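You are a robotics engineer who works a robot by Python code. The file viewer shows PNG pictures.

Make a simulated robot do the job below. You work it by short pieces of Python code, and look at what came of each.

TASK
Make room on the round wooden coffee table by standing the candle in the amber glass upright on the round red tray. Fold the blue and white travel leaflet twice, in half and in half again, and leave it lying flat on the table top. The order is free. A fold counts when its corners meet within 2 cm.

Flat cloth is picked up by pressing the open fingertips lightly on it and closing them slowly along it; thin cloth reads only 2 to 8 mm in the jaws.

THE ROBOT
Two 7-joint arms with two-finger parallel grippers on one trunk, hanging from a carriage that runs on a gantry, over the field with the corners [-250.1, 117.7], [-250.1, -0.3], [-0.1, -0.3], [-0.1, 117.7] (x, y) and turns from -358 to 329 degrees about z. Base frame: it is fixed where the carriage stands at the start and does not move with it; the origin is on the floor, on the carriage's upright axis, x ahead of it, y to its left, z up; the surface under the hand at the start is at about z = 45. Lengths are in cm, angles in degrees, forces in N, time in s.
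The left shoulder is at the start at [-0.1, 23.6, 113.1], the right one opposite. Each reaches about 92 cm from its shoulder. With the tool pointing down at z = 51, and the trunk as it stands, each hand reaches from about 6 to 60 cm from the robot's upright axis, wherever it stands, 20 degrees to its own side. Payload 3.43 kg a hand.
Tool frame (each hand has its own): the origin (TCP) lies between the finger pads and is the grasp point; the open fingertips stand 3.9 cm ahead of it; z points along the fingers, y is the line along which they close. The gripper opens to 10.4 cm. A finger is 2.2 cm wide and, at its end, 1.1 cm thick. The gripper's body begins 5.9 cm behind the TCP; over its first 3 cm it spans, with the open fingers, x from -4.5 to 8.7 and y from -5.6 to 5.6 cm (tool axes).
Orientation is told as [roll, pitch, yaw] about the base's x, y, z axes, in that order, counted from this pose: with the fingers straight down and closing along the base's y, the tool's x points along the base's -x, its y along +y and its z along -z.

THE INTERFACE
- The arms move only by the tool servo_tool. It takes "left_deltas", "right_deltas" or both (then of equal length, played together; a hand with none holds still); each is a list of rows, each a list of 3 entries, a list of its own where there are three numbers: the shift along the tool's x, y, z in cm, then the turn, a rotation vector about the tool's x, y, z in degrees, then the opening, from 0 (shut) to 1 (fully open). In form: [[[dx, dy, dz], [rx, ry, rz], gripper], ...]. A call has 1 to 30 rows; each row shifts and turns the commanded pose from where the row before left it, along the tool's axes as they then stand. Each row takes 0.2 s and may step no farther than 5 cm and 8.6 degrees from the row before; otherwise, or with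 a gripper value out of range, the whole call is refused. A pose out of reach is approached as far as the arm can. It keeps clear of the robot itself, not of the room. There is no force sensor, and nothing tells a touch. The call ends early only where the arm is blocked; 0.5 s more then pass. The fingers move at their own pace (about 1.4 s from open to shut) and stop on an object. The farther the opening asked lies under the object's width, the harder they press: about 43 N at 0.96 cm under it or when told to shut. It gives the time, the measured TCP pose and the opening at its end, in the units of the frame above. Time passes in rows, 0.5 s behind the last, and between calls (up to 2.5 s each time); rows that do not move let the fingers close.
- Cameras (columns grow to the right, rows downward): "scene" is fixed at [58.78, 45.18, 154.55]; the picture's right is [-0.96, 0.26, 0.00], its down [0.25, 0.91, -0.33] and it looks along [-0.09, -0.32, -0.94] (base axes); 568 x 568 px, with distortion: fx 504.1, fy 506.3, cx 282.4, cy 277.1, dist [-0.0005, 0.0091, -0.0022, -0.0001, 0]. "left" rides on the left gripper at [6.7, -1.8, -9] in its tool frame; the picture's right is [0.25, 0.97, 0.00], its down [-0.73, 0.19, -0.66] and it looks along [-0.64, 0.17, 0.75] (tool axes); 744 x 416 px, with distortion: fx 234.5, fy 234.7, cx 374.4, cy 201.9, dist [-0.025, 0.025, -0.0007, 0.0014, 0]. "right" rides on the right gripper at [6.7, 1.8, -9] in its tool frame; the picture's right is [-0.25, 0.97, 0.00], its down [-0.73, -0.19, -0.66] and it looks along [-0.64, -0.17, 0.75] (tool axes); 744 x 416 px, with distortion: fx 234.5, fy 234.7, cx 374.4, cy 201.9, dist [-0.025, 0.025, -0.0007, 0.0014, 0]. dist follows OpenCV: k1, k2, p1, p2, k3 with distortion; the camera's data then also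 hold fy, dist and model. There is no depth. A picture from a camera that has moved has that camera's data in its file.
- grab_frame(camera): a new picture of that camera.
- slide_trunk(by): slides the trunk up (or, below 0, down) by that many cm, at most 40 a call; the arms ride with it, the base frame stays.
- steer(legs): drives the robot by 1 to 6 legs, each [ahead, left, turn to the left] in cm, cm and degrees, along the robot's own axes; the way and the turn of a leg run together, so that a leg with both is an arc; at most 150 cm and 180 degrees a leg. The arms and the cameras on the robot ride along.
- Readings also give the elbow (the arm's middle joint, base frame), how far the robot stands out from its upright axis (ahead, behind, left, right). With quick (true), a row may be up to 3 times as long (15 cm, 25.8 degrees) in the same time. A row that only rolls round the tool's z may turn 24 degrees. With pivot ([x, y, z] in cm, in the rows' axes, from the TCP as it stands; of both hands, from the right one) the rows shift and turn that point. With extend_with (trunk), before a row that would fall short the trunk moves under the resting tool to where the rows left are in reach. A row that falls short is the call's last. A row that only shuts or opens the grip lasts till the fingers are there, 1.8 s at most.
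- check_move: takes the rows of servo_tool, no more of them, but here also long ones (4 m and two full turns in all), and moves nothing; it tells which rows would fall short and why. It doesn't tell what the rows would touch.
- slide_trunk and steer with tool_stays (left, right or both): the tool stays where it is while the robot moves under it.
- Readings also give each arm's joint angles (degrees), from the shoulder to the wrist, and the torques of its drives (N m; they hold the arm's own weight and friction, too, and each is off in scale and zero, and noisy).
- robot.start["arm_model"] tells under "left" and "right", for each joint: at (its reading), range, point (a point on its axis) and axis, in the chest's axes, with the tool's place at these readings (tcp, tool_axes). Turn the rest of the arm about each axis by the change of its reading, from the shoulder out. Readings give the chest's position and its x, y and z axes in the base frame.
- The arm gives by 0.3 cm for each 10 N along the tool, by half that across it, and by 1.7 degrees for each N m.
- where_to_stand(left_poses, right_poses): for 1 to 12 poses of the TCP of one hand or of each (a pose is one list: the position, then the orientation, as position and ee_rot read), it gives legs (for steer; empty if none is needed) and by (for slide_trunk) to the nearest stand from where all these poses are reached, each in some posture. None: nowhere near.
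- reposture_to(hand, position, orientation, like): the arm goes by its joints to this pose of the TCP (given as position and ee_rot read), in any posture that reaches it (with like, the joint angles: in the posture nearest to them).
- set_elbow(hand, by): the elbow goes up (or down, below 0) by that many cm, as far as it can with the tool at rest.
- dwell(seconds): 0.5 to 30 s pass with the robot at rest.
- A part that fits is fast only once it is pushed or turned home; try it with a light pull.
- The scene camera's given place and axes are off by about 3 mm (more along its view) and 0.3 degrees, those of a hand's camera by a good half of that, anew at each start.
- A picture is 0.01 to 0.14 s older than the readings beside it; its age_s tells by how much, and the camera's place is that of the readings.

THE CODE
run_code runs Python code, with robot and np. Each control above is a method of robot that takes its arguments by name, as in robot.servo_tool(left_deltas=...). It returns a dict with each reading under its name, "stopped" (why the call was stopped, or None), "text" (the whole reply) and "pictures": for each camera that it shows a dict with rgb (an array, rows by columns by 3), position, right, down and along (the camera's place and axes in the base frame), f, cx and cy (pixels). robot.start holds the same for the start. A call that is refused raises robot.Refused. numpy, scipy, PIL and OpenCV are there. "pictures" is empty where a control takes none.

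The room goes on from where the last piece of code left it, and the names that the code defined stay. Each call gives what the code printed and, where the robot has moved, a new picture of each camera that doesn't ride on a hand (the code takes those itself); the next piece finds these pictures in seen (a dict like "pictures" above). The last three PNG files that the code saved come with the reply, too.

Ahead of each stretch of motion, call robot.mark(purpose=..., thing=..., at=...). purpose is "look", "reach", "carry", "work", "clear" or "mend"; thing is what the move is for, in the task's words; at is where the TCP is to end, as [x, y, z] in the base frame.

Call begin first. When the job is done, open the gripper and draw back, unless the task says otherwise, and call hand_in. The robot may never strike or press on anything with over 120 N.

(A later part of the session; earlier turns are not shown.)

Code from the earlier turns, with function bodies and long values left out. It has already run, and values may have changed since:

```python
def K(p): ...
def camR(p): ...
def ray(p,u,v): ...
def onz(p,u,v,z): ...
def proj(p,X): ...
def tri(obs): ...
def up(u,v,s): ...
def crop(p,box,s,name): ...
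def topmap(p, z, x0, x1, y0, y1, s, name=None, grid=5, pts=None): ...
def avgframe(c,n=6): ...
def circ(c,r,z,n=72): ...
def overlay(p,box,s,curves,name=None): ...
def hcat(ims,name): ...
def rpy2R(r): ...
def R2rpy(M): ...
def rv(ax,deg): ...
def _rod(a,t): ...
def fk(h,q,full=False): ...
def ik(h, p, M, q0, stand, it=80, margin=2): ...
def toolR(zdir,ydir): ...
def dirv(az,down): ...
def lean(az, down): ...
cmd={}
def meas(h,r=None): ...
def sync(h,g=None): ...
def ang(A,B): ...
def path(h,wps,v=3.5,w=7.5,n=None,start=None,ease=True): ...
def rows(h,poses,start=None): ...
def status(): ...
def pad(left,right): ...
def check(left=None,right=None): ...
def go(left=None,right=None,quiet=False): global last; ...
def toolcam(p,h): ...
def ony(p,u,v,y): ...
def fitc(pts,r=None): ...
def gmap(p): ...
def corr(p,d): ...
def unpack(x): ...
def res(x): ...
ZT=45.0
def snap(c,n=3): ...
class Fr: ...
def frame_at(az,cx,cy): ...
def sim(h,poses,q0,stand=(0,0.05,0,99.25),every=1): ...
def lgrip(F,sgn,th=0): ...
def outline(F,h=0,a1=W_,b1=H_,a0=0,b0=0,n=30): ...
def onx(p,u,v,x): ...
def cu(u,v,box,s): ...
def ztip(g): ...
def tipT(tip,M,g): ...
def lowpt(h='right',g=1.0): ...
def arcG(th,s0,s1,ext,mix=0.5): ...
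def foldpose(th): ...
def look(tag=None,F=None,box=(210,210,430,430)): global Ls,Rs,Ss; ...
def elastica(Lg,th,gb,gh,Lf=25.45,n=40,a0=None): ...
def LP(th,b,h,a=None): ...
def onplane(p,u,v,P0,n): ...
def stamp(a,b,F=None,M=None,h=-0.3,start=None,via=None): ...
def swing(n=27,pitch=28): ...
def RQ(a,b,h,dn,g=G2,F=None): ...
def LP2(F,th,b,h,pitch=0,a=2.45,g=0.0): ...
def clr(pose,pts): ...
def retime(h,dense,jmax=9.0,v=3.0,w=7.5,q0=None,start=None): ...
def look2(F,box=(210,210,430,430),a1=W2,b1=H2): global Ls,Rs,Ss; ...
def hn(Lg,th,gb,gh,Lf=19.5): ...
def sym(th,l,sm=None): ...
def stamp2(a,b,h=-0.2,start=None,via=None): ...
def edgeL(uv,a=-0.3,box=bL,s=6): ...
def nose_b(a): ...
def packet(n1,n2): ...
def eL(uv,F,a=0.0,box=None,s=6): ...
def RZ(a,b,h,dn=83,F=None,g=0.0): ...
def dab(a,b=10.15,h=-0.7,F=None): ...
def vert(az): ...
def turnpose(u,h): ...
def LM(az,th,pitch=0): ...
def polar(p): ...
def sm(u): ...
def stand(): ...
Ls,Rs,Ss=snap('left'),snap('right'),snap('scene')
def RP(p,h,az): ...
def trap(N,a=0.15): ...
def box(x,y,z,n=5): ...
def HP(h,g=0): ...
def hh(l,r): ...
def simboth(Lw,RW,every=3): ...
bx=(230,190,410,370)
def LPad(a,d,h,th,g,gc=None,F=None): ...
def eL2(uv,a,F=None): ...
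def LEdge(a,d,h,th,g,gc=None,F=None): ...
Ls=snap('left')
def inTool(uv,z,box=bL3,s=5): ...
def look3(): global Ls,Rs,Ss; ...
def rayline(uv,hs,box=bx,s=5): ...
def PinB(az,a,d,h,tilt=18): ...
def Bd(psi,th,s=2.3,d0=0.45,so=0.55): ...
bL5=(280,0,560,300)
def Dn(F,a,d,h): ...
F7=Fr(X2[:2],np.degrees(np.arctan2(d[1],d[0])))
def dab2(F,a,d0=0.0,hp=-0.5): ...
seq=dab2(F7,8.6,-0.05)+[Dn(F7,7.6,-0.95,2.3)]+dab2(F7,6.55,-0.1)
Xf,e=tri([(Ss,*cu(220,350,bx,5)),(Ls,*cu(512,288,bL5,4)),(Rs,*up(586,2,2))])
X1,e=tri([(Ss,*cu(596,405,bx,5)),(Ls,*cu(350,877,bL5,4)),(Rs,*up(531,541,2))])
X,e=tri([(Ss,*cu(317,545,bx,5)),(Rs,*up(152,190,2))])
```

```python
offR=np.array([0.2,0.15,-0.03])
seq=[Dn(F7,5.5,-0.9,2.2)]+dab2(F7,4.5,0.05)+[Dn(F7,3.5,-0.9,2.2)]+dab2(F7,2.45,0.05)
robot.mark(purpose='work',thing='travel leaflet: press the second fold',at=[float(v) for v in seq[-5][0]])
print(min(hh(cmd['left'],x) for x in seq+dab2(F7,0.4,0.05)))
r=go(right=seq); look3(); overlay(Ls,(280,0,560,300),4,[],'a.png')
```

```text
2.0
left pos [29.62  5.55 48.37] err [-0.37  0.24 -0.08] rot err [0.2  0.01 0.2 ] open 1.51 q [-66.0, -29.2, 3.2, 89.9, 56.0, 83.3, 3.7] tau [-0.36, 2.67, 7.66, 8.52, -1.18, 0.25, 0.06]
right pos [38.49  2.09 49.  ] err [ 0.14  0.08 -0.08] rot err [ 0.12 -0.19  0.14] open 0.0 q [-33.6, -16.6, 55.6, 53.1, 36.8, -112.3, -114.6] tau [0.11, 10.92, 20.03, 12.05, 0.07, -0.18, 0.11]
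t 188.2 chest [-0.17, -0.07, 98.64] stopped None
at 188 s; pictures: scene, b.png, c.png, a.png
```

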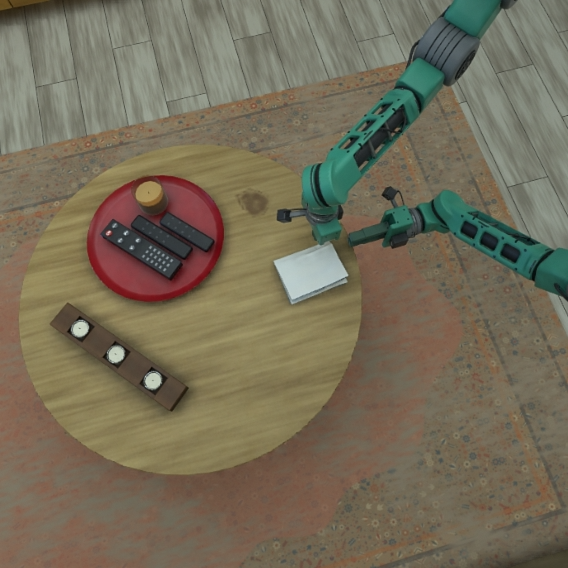

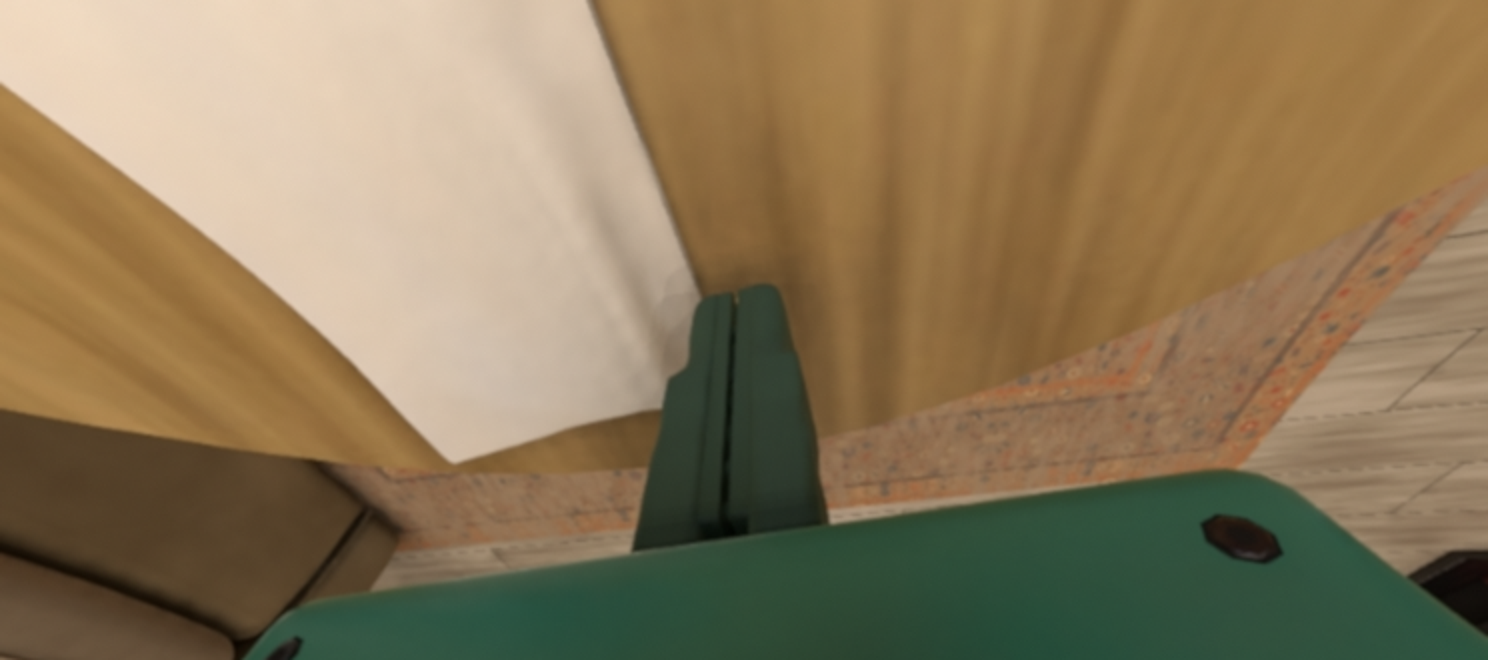

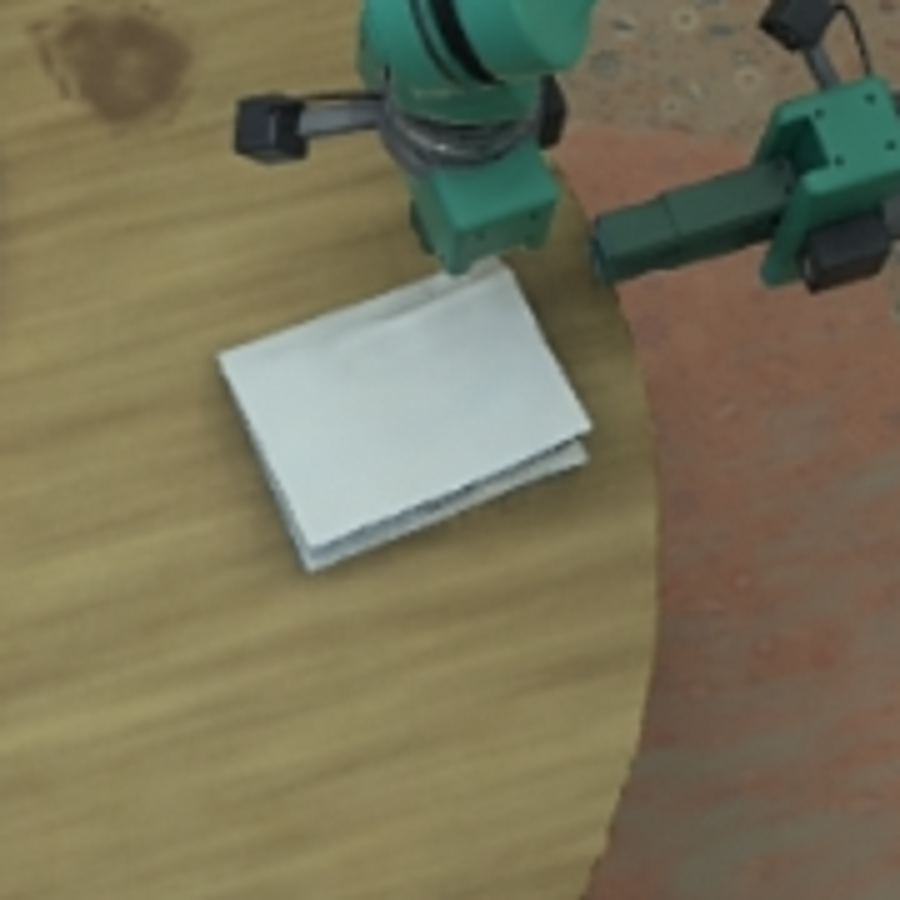

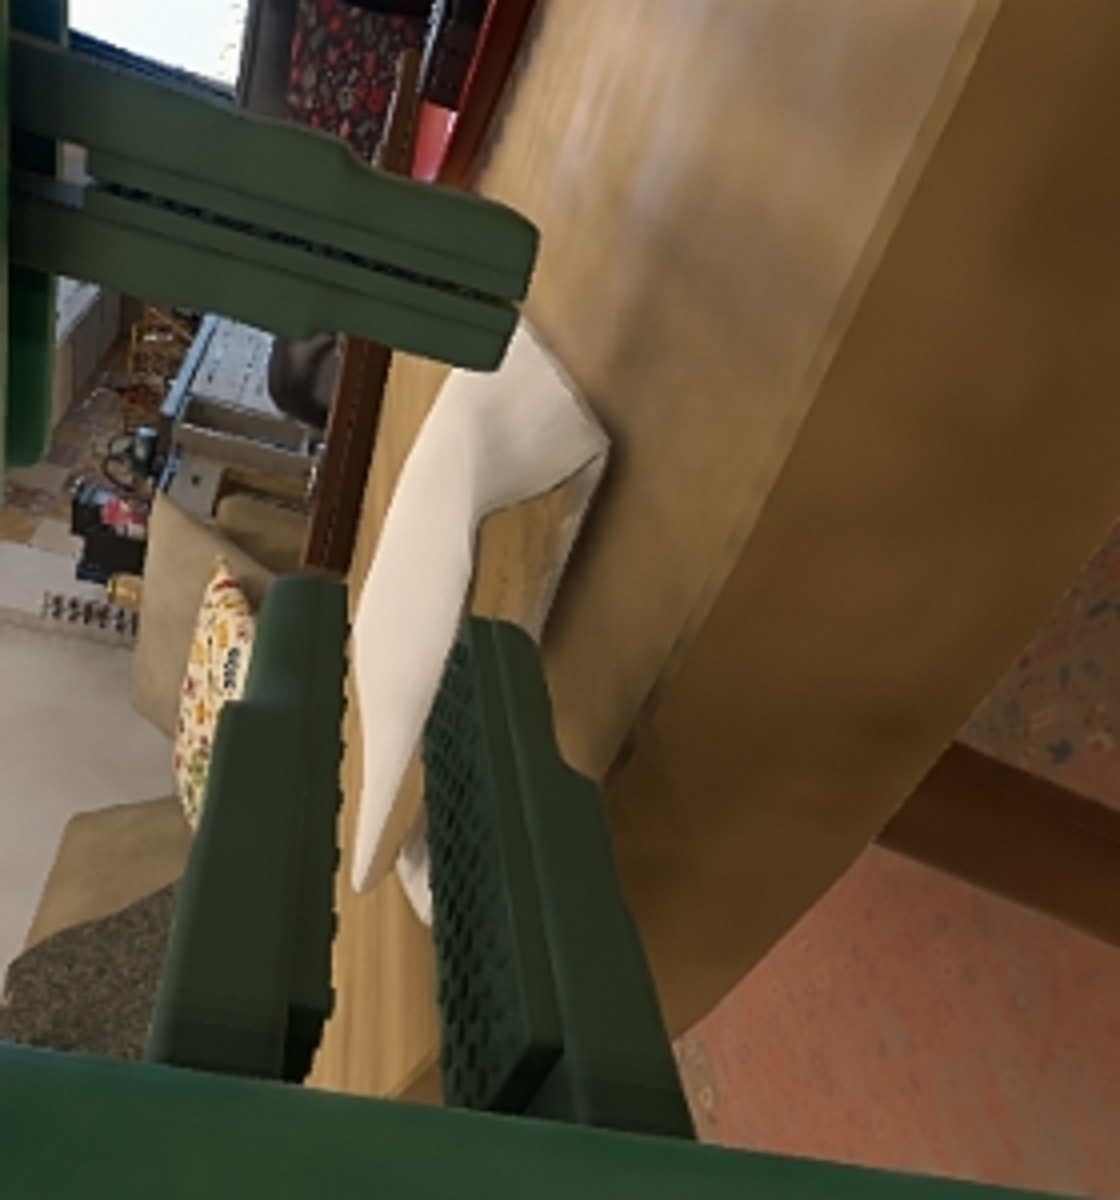

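```python
print('apex spine',eL((609,442),F7,-0.6,bL5,4),F7.loc(onz(Ss,*cu(497,256,bx,5),ZT+.3)),'ridge',eL((478,518),F7,-0.6,bL5,4))
print('apex far',F7.loc(onz(Ss,*cu(217,356,bx,5),ZT+.2)))
X1,e=tri([(Ss,*cu(592,428,bx,5)),(Ls,*cu(359,892,bL5,4)),(Rs,*up(454,464,2))]); print('flap spine corner',F7.loc(X1),e)
print('bottom spine corner',F7.loc(onz(Ss,*cu(588,459,bx,5),ZT+.15)))
print('apex line in R',F7.loc(onz(Rs,*up(590,5,2),ZT+.2)),F7.loc(onz(Rs,*up(650,160,2),ZT+.2)),F7.loc(onz(Rs,*up(700,290,2),ZT+.2)))
overlay(Ss,(262,225,362,315),10,[],'c.png')
```

```text
apex spine [-0.6   0.41  0.32] [-0.02  0.65  0.3 ] ridge [-0.6   2.09  1.93]
apex far [14.04  0.74  0.2 ]
flap spine corner [-0.53 10.7   1.91] [0.15, 0.13, 0.11]
bottom spine corner [-0.21 11.37  0.15]
apex line in R [9.73 0.67 0.2 ] [6.67 0.59 0.2 ] [2.95 0.51 0.2 ]
at 188 s; pictures: c.png
```

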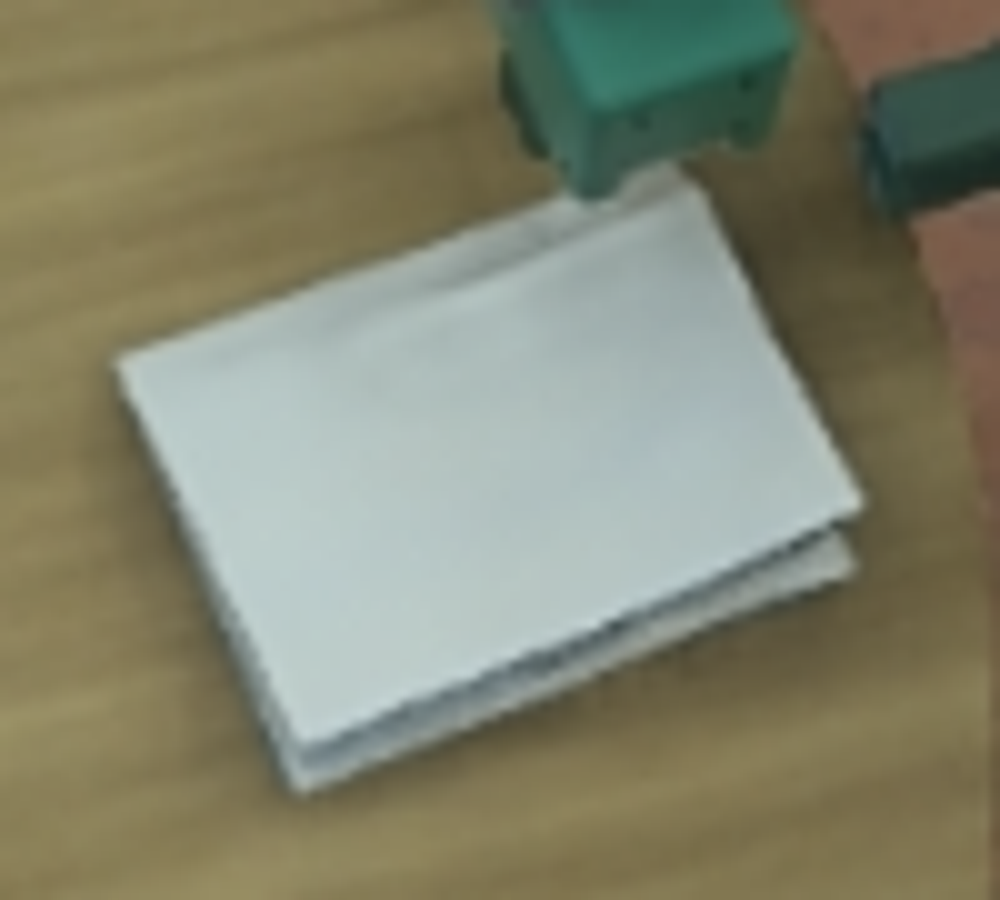

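```python
offR=np.array([0.15,0.1,-0.05])
d_=dab2(F7,0.65,0.75)
seq=[Dn(F7,1.5,-0.4,2.4)]+d_[:5]
print(min(hh(cmd['left'],x) for x in seq))
robot.mark(purpose='work',thing='travel leaflet: press the second fold',at=[float(v) for v in seq[-1][0]])
r=go(right=seq); look3(); overlay(Ls,(280,0,560,300),4,[],'a.png')
```

```text
2.0
left pos [29.76  5.56 48.38] err [-0.23  0.25 -0.07] rot err [0.2  0.01 0.2 ] open 1.51 q [-66.0, -29.1, 3.1, 89.9, 56.0, 83.4, 3.7] tau [-0.33, 2.93, 7.29, 8.56, -1.25, 0.19, 0.11]
right pos [36.71  3.46 47.16] err [0.22 0.1  0.56] rot err [ 0.12 -0.29  0.14] open 0.0 q [-36.2, -17.0, 53.9, 52.9, 35.0, -108.7, -113.9] tau [-0.01, 6.84, 14.49, 9.41, -0.25, 0.31, -0.02]
t 189.7 chest [-0.2, -0.11, 98.67] stopped None
at 190 s; pictures: scene, b.png, c.png, a.png
```

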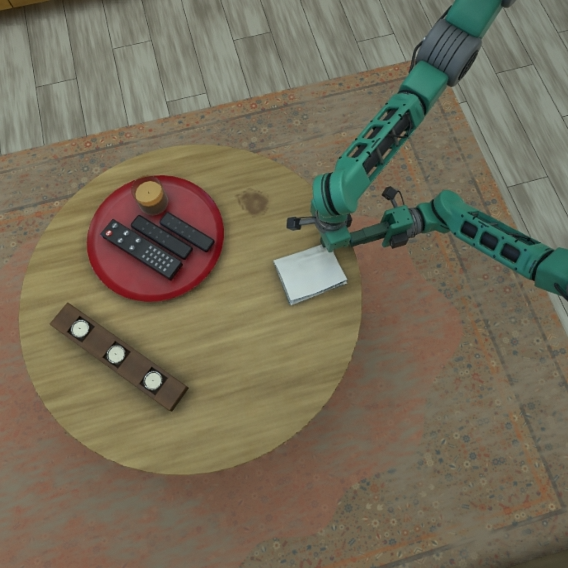

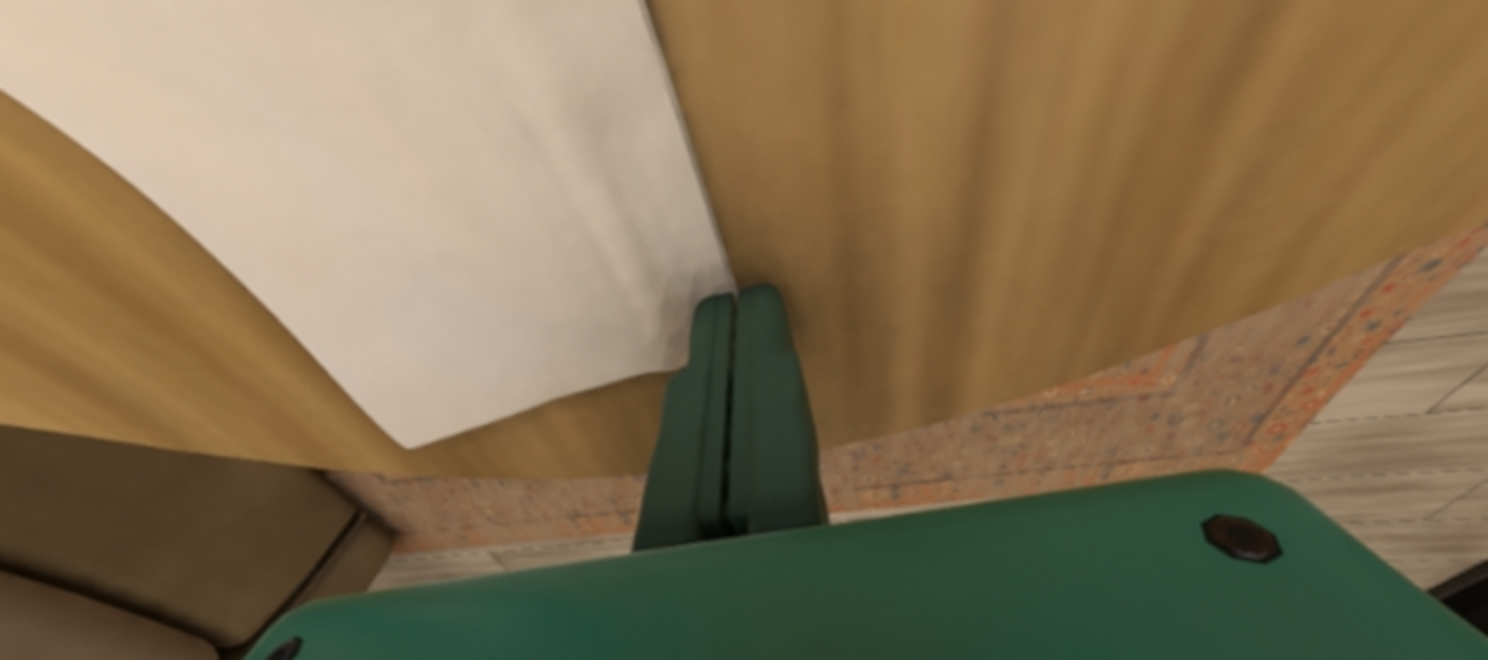

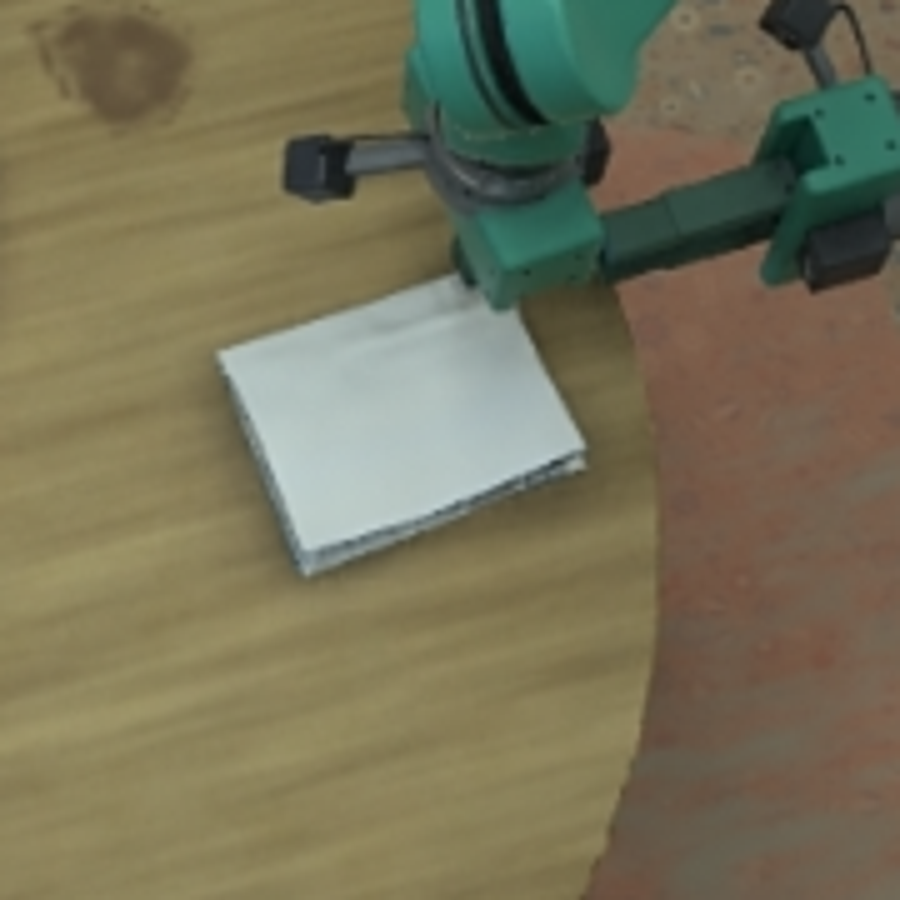

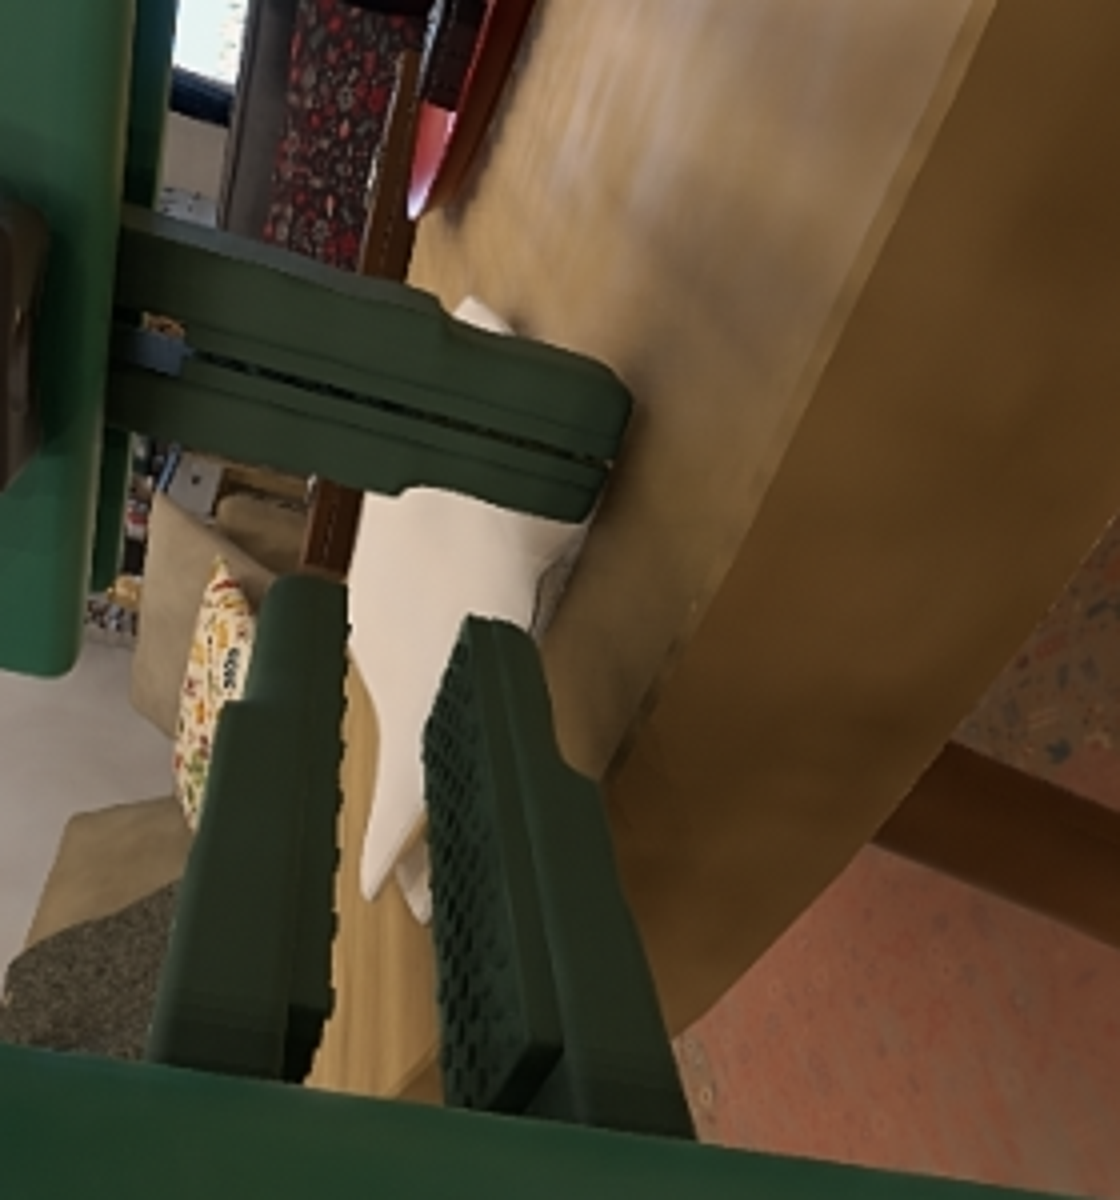

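```python
lift=d_[6:]+[Dn(F7,1.2,-0.6,3.2)]
lift+=path('right',[Dn(F7,6,-1.2,4.6),Dn(F7,13.5,-1.2,4.8)],v=3.0,start=lift[-1])
robot.mark(purpose='clear',thing='travel leaflet',at=[float(v) for v in lift[-1][0]])
r=go(right=lift); look3(); overlay(Ls,(280,0,560,300),4,[],'a.png'); overlay(Ss,(262,225,362,315),10,[],'c.png')
```

```text
left pos [29.75  5.61 48.38] err [-0.24  0.3  -0.07] rot err [0.2  0.01 0.2 ] open 1.51 q [-66.0, -29.1, 3.2, 89.9, 56.0, 83.3, 3.7] tau [-0.43, 1.63, 7.64, 8.99, -1.16, 0.1, 0.03]
right pos [49.7   2.81 51.7 ] err [ 0.26  0.18 -0.2 ] rot err [-0.11  0.09  0.14] open 0.0 q [-27.9, 11.3, 44.3, 34.9, 35.7, -110.2, -121.4] tau [-0.2, 15.06, 21.88, 13.58, -0.02, 0.11, 0.01]
t 192.6 chest [-0.21, -0.08, 98.64] stopped None
at 193 s; pictures: scene, b.png, a.png, c.png
```

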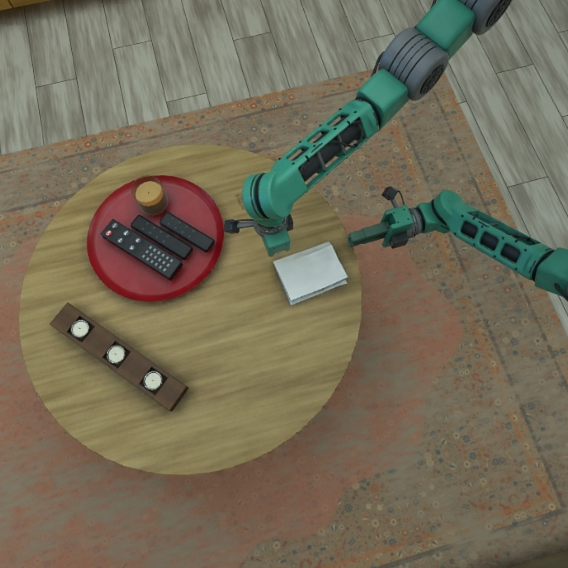

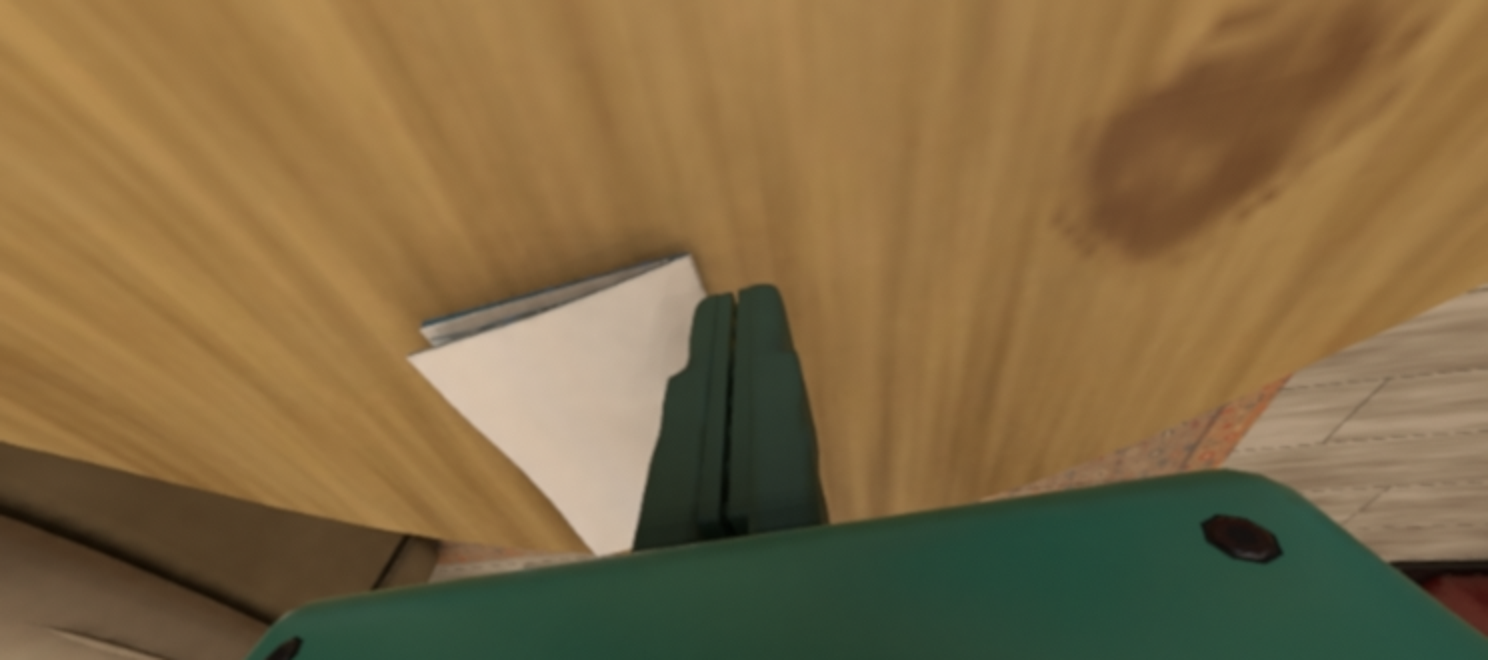

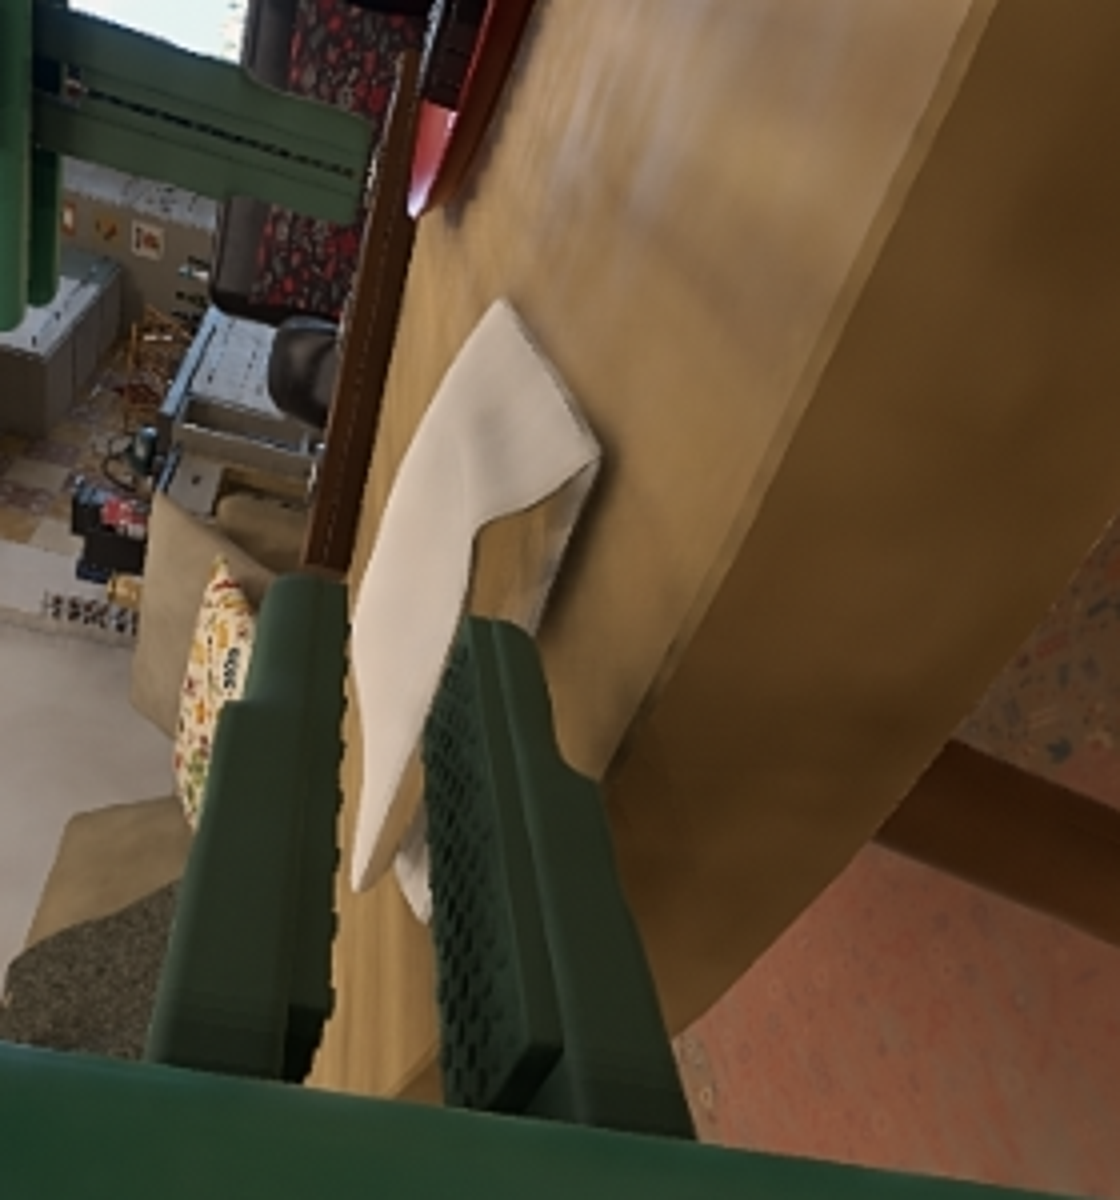

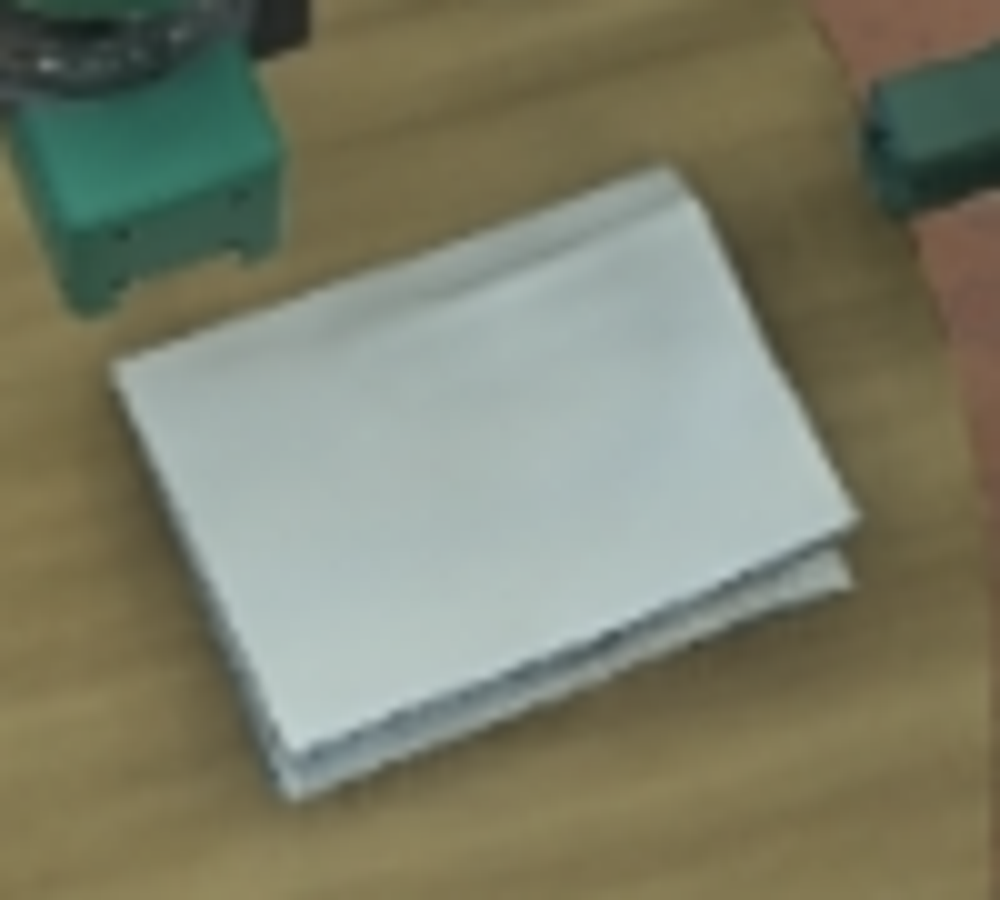

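```python
bS=(262,225,362,315)
Ls,Rs,Ss=snap('left',6),snap('right',6),snap('scene',6)
bR=(195,115,360,290); overlay(Rs,bR,7,[],'b.png'); bL6=(350,130,440,245); overlay(Ls,bL6,9,[],'a.png')
X1,e=tri([(Ss,*cu(862,518,bS,10)),(Ls,*cu(358,892,bL5,4))]); print('flap spine corner',F7.loc(X1),e)
Xb=onz(Ss,*cu(853,588,bS,10),ZT+.1); print('bottom spine corner',F7.loc(Xb),'dist',np.linalg.norm(X1-Xb))
X2,e=tri([(Ss,*cu(295,758,bS,10)),(Rs,*up(407,357,2))]); print('flap outer',F7.loc(X2),e)
X3,e=tri([(Ss,*cu(290,803,bS,10)),(Rs,*up(420,328,2))]); print('bottom inner',F7.loc(X3),e,np.linalg.norm(X2-X3))
print('apex far',F7.loc(onz(Rs,*up(690,255,2),ZT+.2)),'apex spine',eL((600,457),F7,-0.2,bL5,4),'ridge',eL((476,528),F7,-0.2,bL5,4))
```

```text
flap spine corner [-0.43 10.83  1.88] [0.09, 0.09]
bottom spine corner [ 0.03 11.76  0.1 ] dist 2.0646278238555684
flap outer [13.67 11.58  1.86] [0.02, 0.02]
bottom inner [13.9  12.02  0.01] [0.02, 0.02] 1.9142394282808404
apex far [14.1   0.69  0.2 ] apex spine [-0.2   0.78  0.27] ridge [-0.2   2.41  1.86]
at 193 s; pictures: b.png, a.png
```

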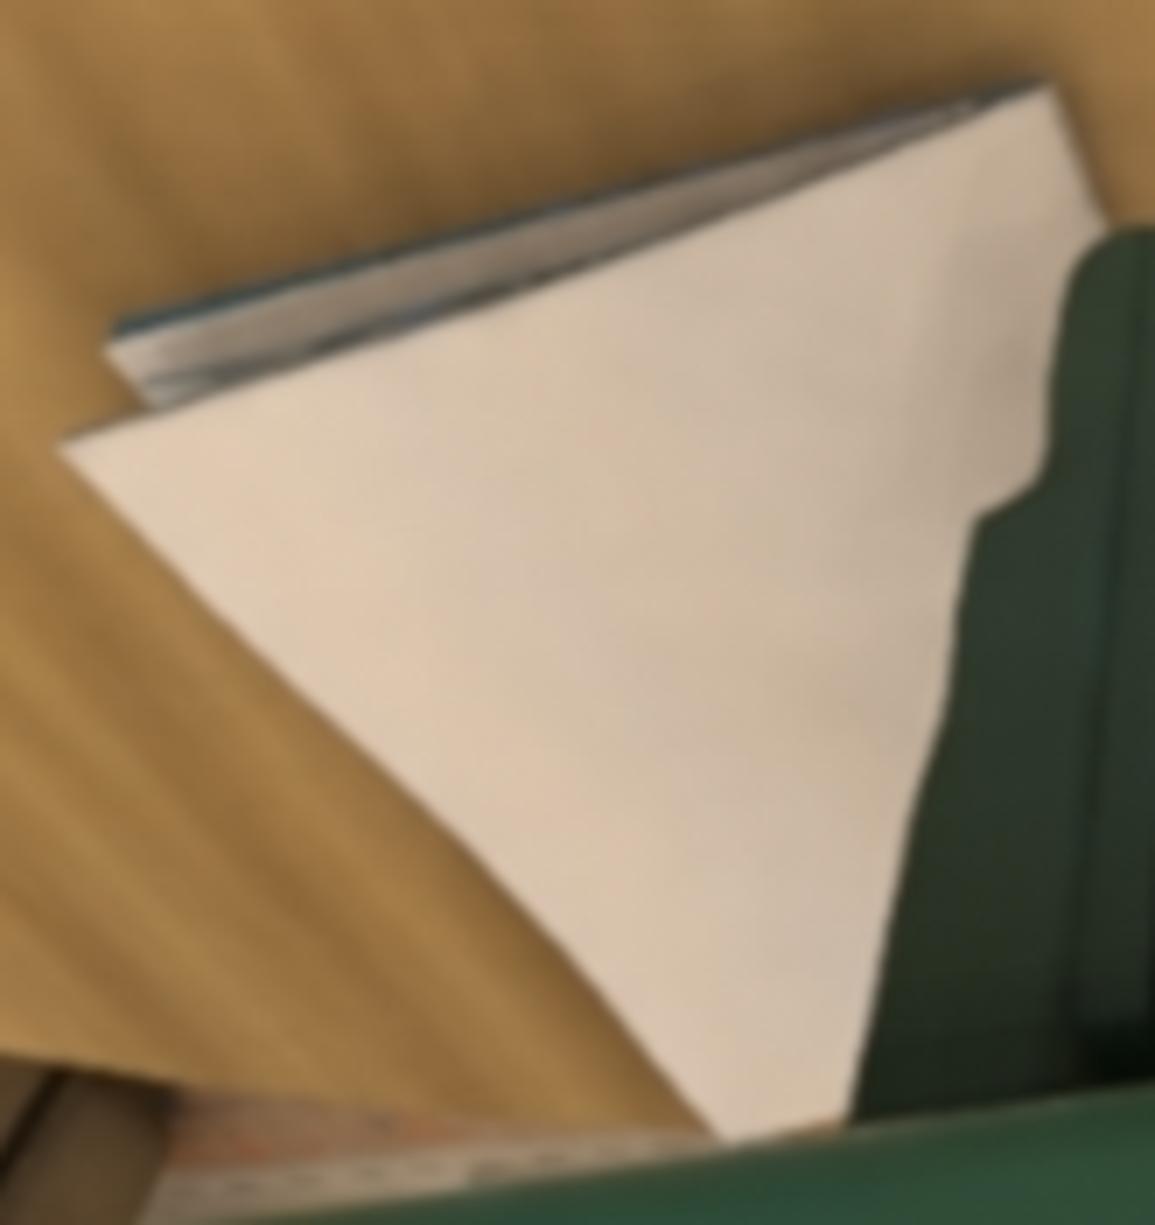

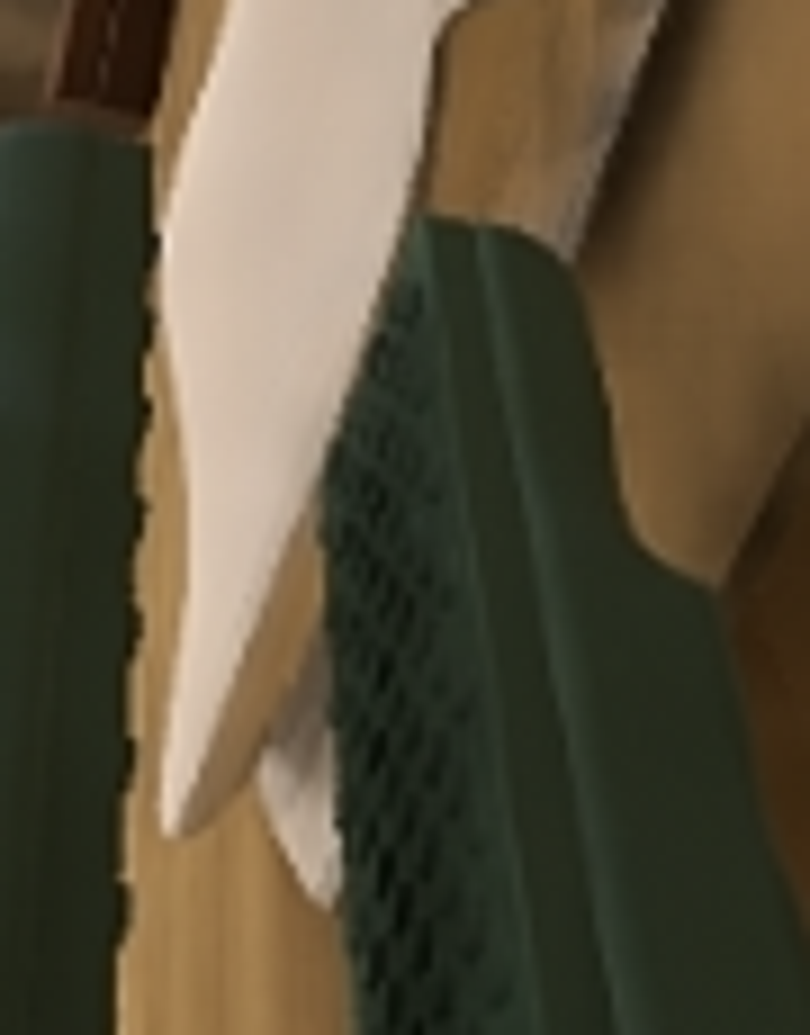

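```python
offR=np.array([0.22,0.14,-0.1])
s1=[Dn(F7,12.3,-0.6,4.0),Dn(F7,11.0,0.2,2.7)]+[Dn(F7,10.6,0.5,h) for h in(1.5,0.6,0.0,-0.5,-0.5,0.3,1.3)]+[Dn(F7,10.4,0.5,2.6)]
mv=path('right',[Dn(F7,6.0,4.5,4.0),Dn(F7,0.6,9.6,3.4),Dn(F7,0.0,10.3,2.4)],v=3.0,start=s1[-1],ease=False)
s2=[Dn(F7,-0.05,10.35,1.5),Dn(F7,-0.05,10.5,0.7),Dn(F7,-0.05,10.55,0.0),Dn(F7,-0.05,10.55,-0.5)]
print(min(hh(cmd['left'],x) for x in s1+mv+s2)); simboth(None,s1+mv+s2,5)
robot.mark(purpose='work',thing='travel leaflet: press the folds',at=[float(v) for v in s2[-1][0]])
r=go(right=s1+mv+s2); look3(); overlay(Ls,(280,0,560,300),4,[],'a.png'); overlay(Ss,bS,10,[],'c.png')
```

```text
2.3
0 [30.   5.3 48.4] [-65. -29.   3.  90.  56.  82.   4.] dq 1.0 | [48.1  3.1 51.2] [ -29.    8.   46.   37.   36. -110. -120.] dq 3.0 ik 0.0 ang 0.0 clr 6.6 hh 12.8
5 [30.   5.3 48.4] [-65. -29.   3.  90.  56.  82.   4.] dq 0.0 | [46.3  4.  46.6] [ -31.    8.   41.   36.   32. -103. -122.] dq 1.0 ik 0.0 ang 0.0 clr 6.6 hh 9.5
10 [30.   5.3 48.4] [-65. -29.   3.  90.  56.  82.   4.] dq 0.0 | [43.8  5.8 50.7] [ -34.    1.   49.   41.   36. -111. -115.] dq 4.0 ik 0.0 ang 0.0 clr 6.6 hh 9.2
15 [30.   5.3 48.4] [-65. -29.   3.  90.  56.  82.   4.] dq 0.0 | [34.9 13.  48.6] [ -46.   -4.   51.   43.   35. -109. -104.] dq 2.0 ik 0.01 ang 0.0 clr 6.6 hh 4.1
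18 [30.   5.3 48.4] [-65. -29.   3.  90.  56.  82.   4.] dq 0.0 | [34.9 13.2 46.6] [ -46.   -3.   48.   41.   33. -105. -105.] dq 1.0 ik 0.0 ang 0.0 clr 6.6 hh 2.3
left pos [29.78  5.58 48.39] err [-0.21  0.27 -0.06] rot err [0.2  0.01 0.2 ] open 1.51 q [-66.0, -29.1, 3.1, 89.9, 56.0, 83.4, 3.7] tau [-0.2, 2.44, 7.43, 8.29, -1.21, 0.14, 0.07]
right pos [35.1  13.41 47.11] err [0.21 0.23 0.46] rot err [ 0.22 -0.28  0.14] open 0.0 q [-46.4, -2.7, 48.8, 41.3, 33.3, -105.5, -105.1] tau [-0.08, 8.61, 14.87, 8.06, -0.14, 0.56, 0.0]
t 196.7 chest [-0.18, -0.1, 98.67] stopped None
at 197 s; pictures: scene, b.png, a.png, c.png
```

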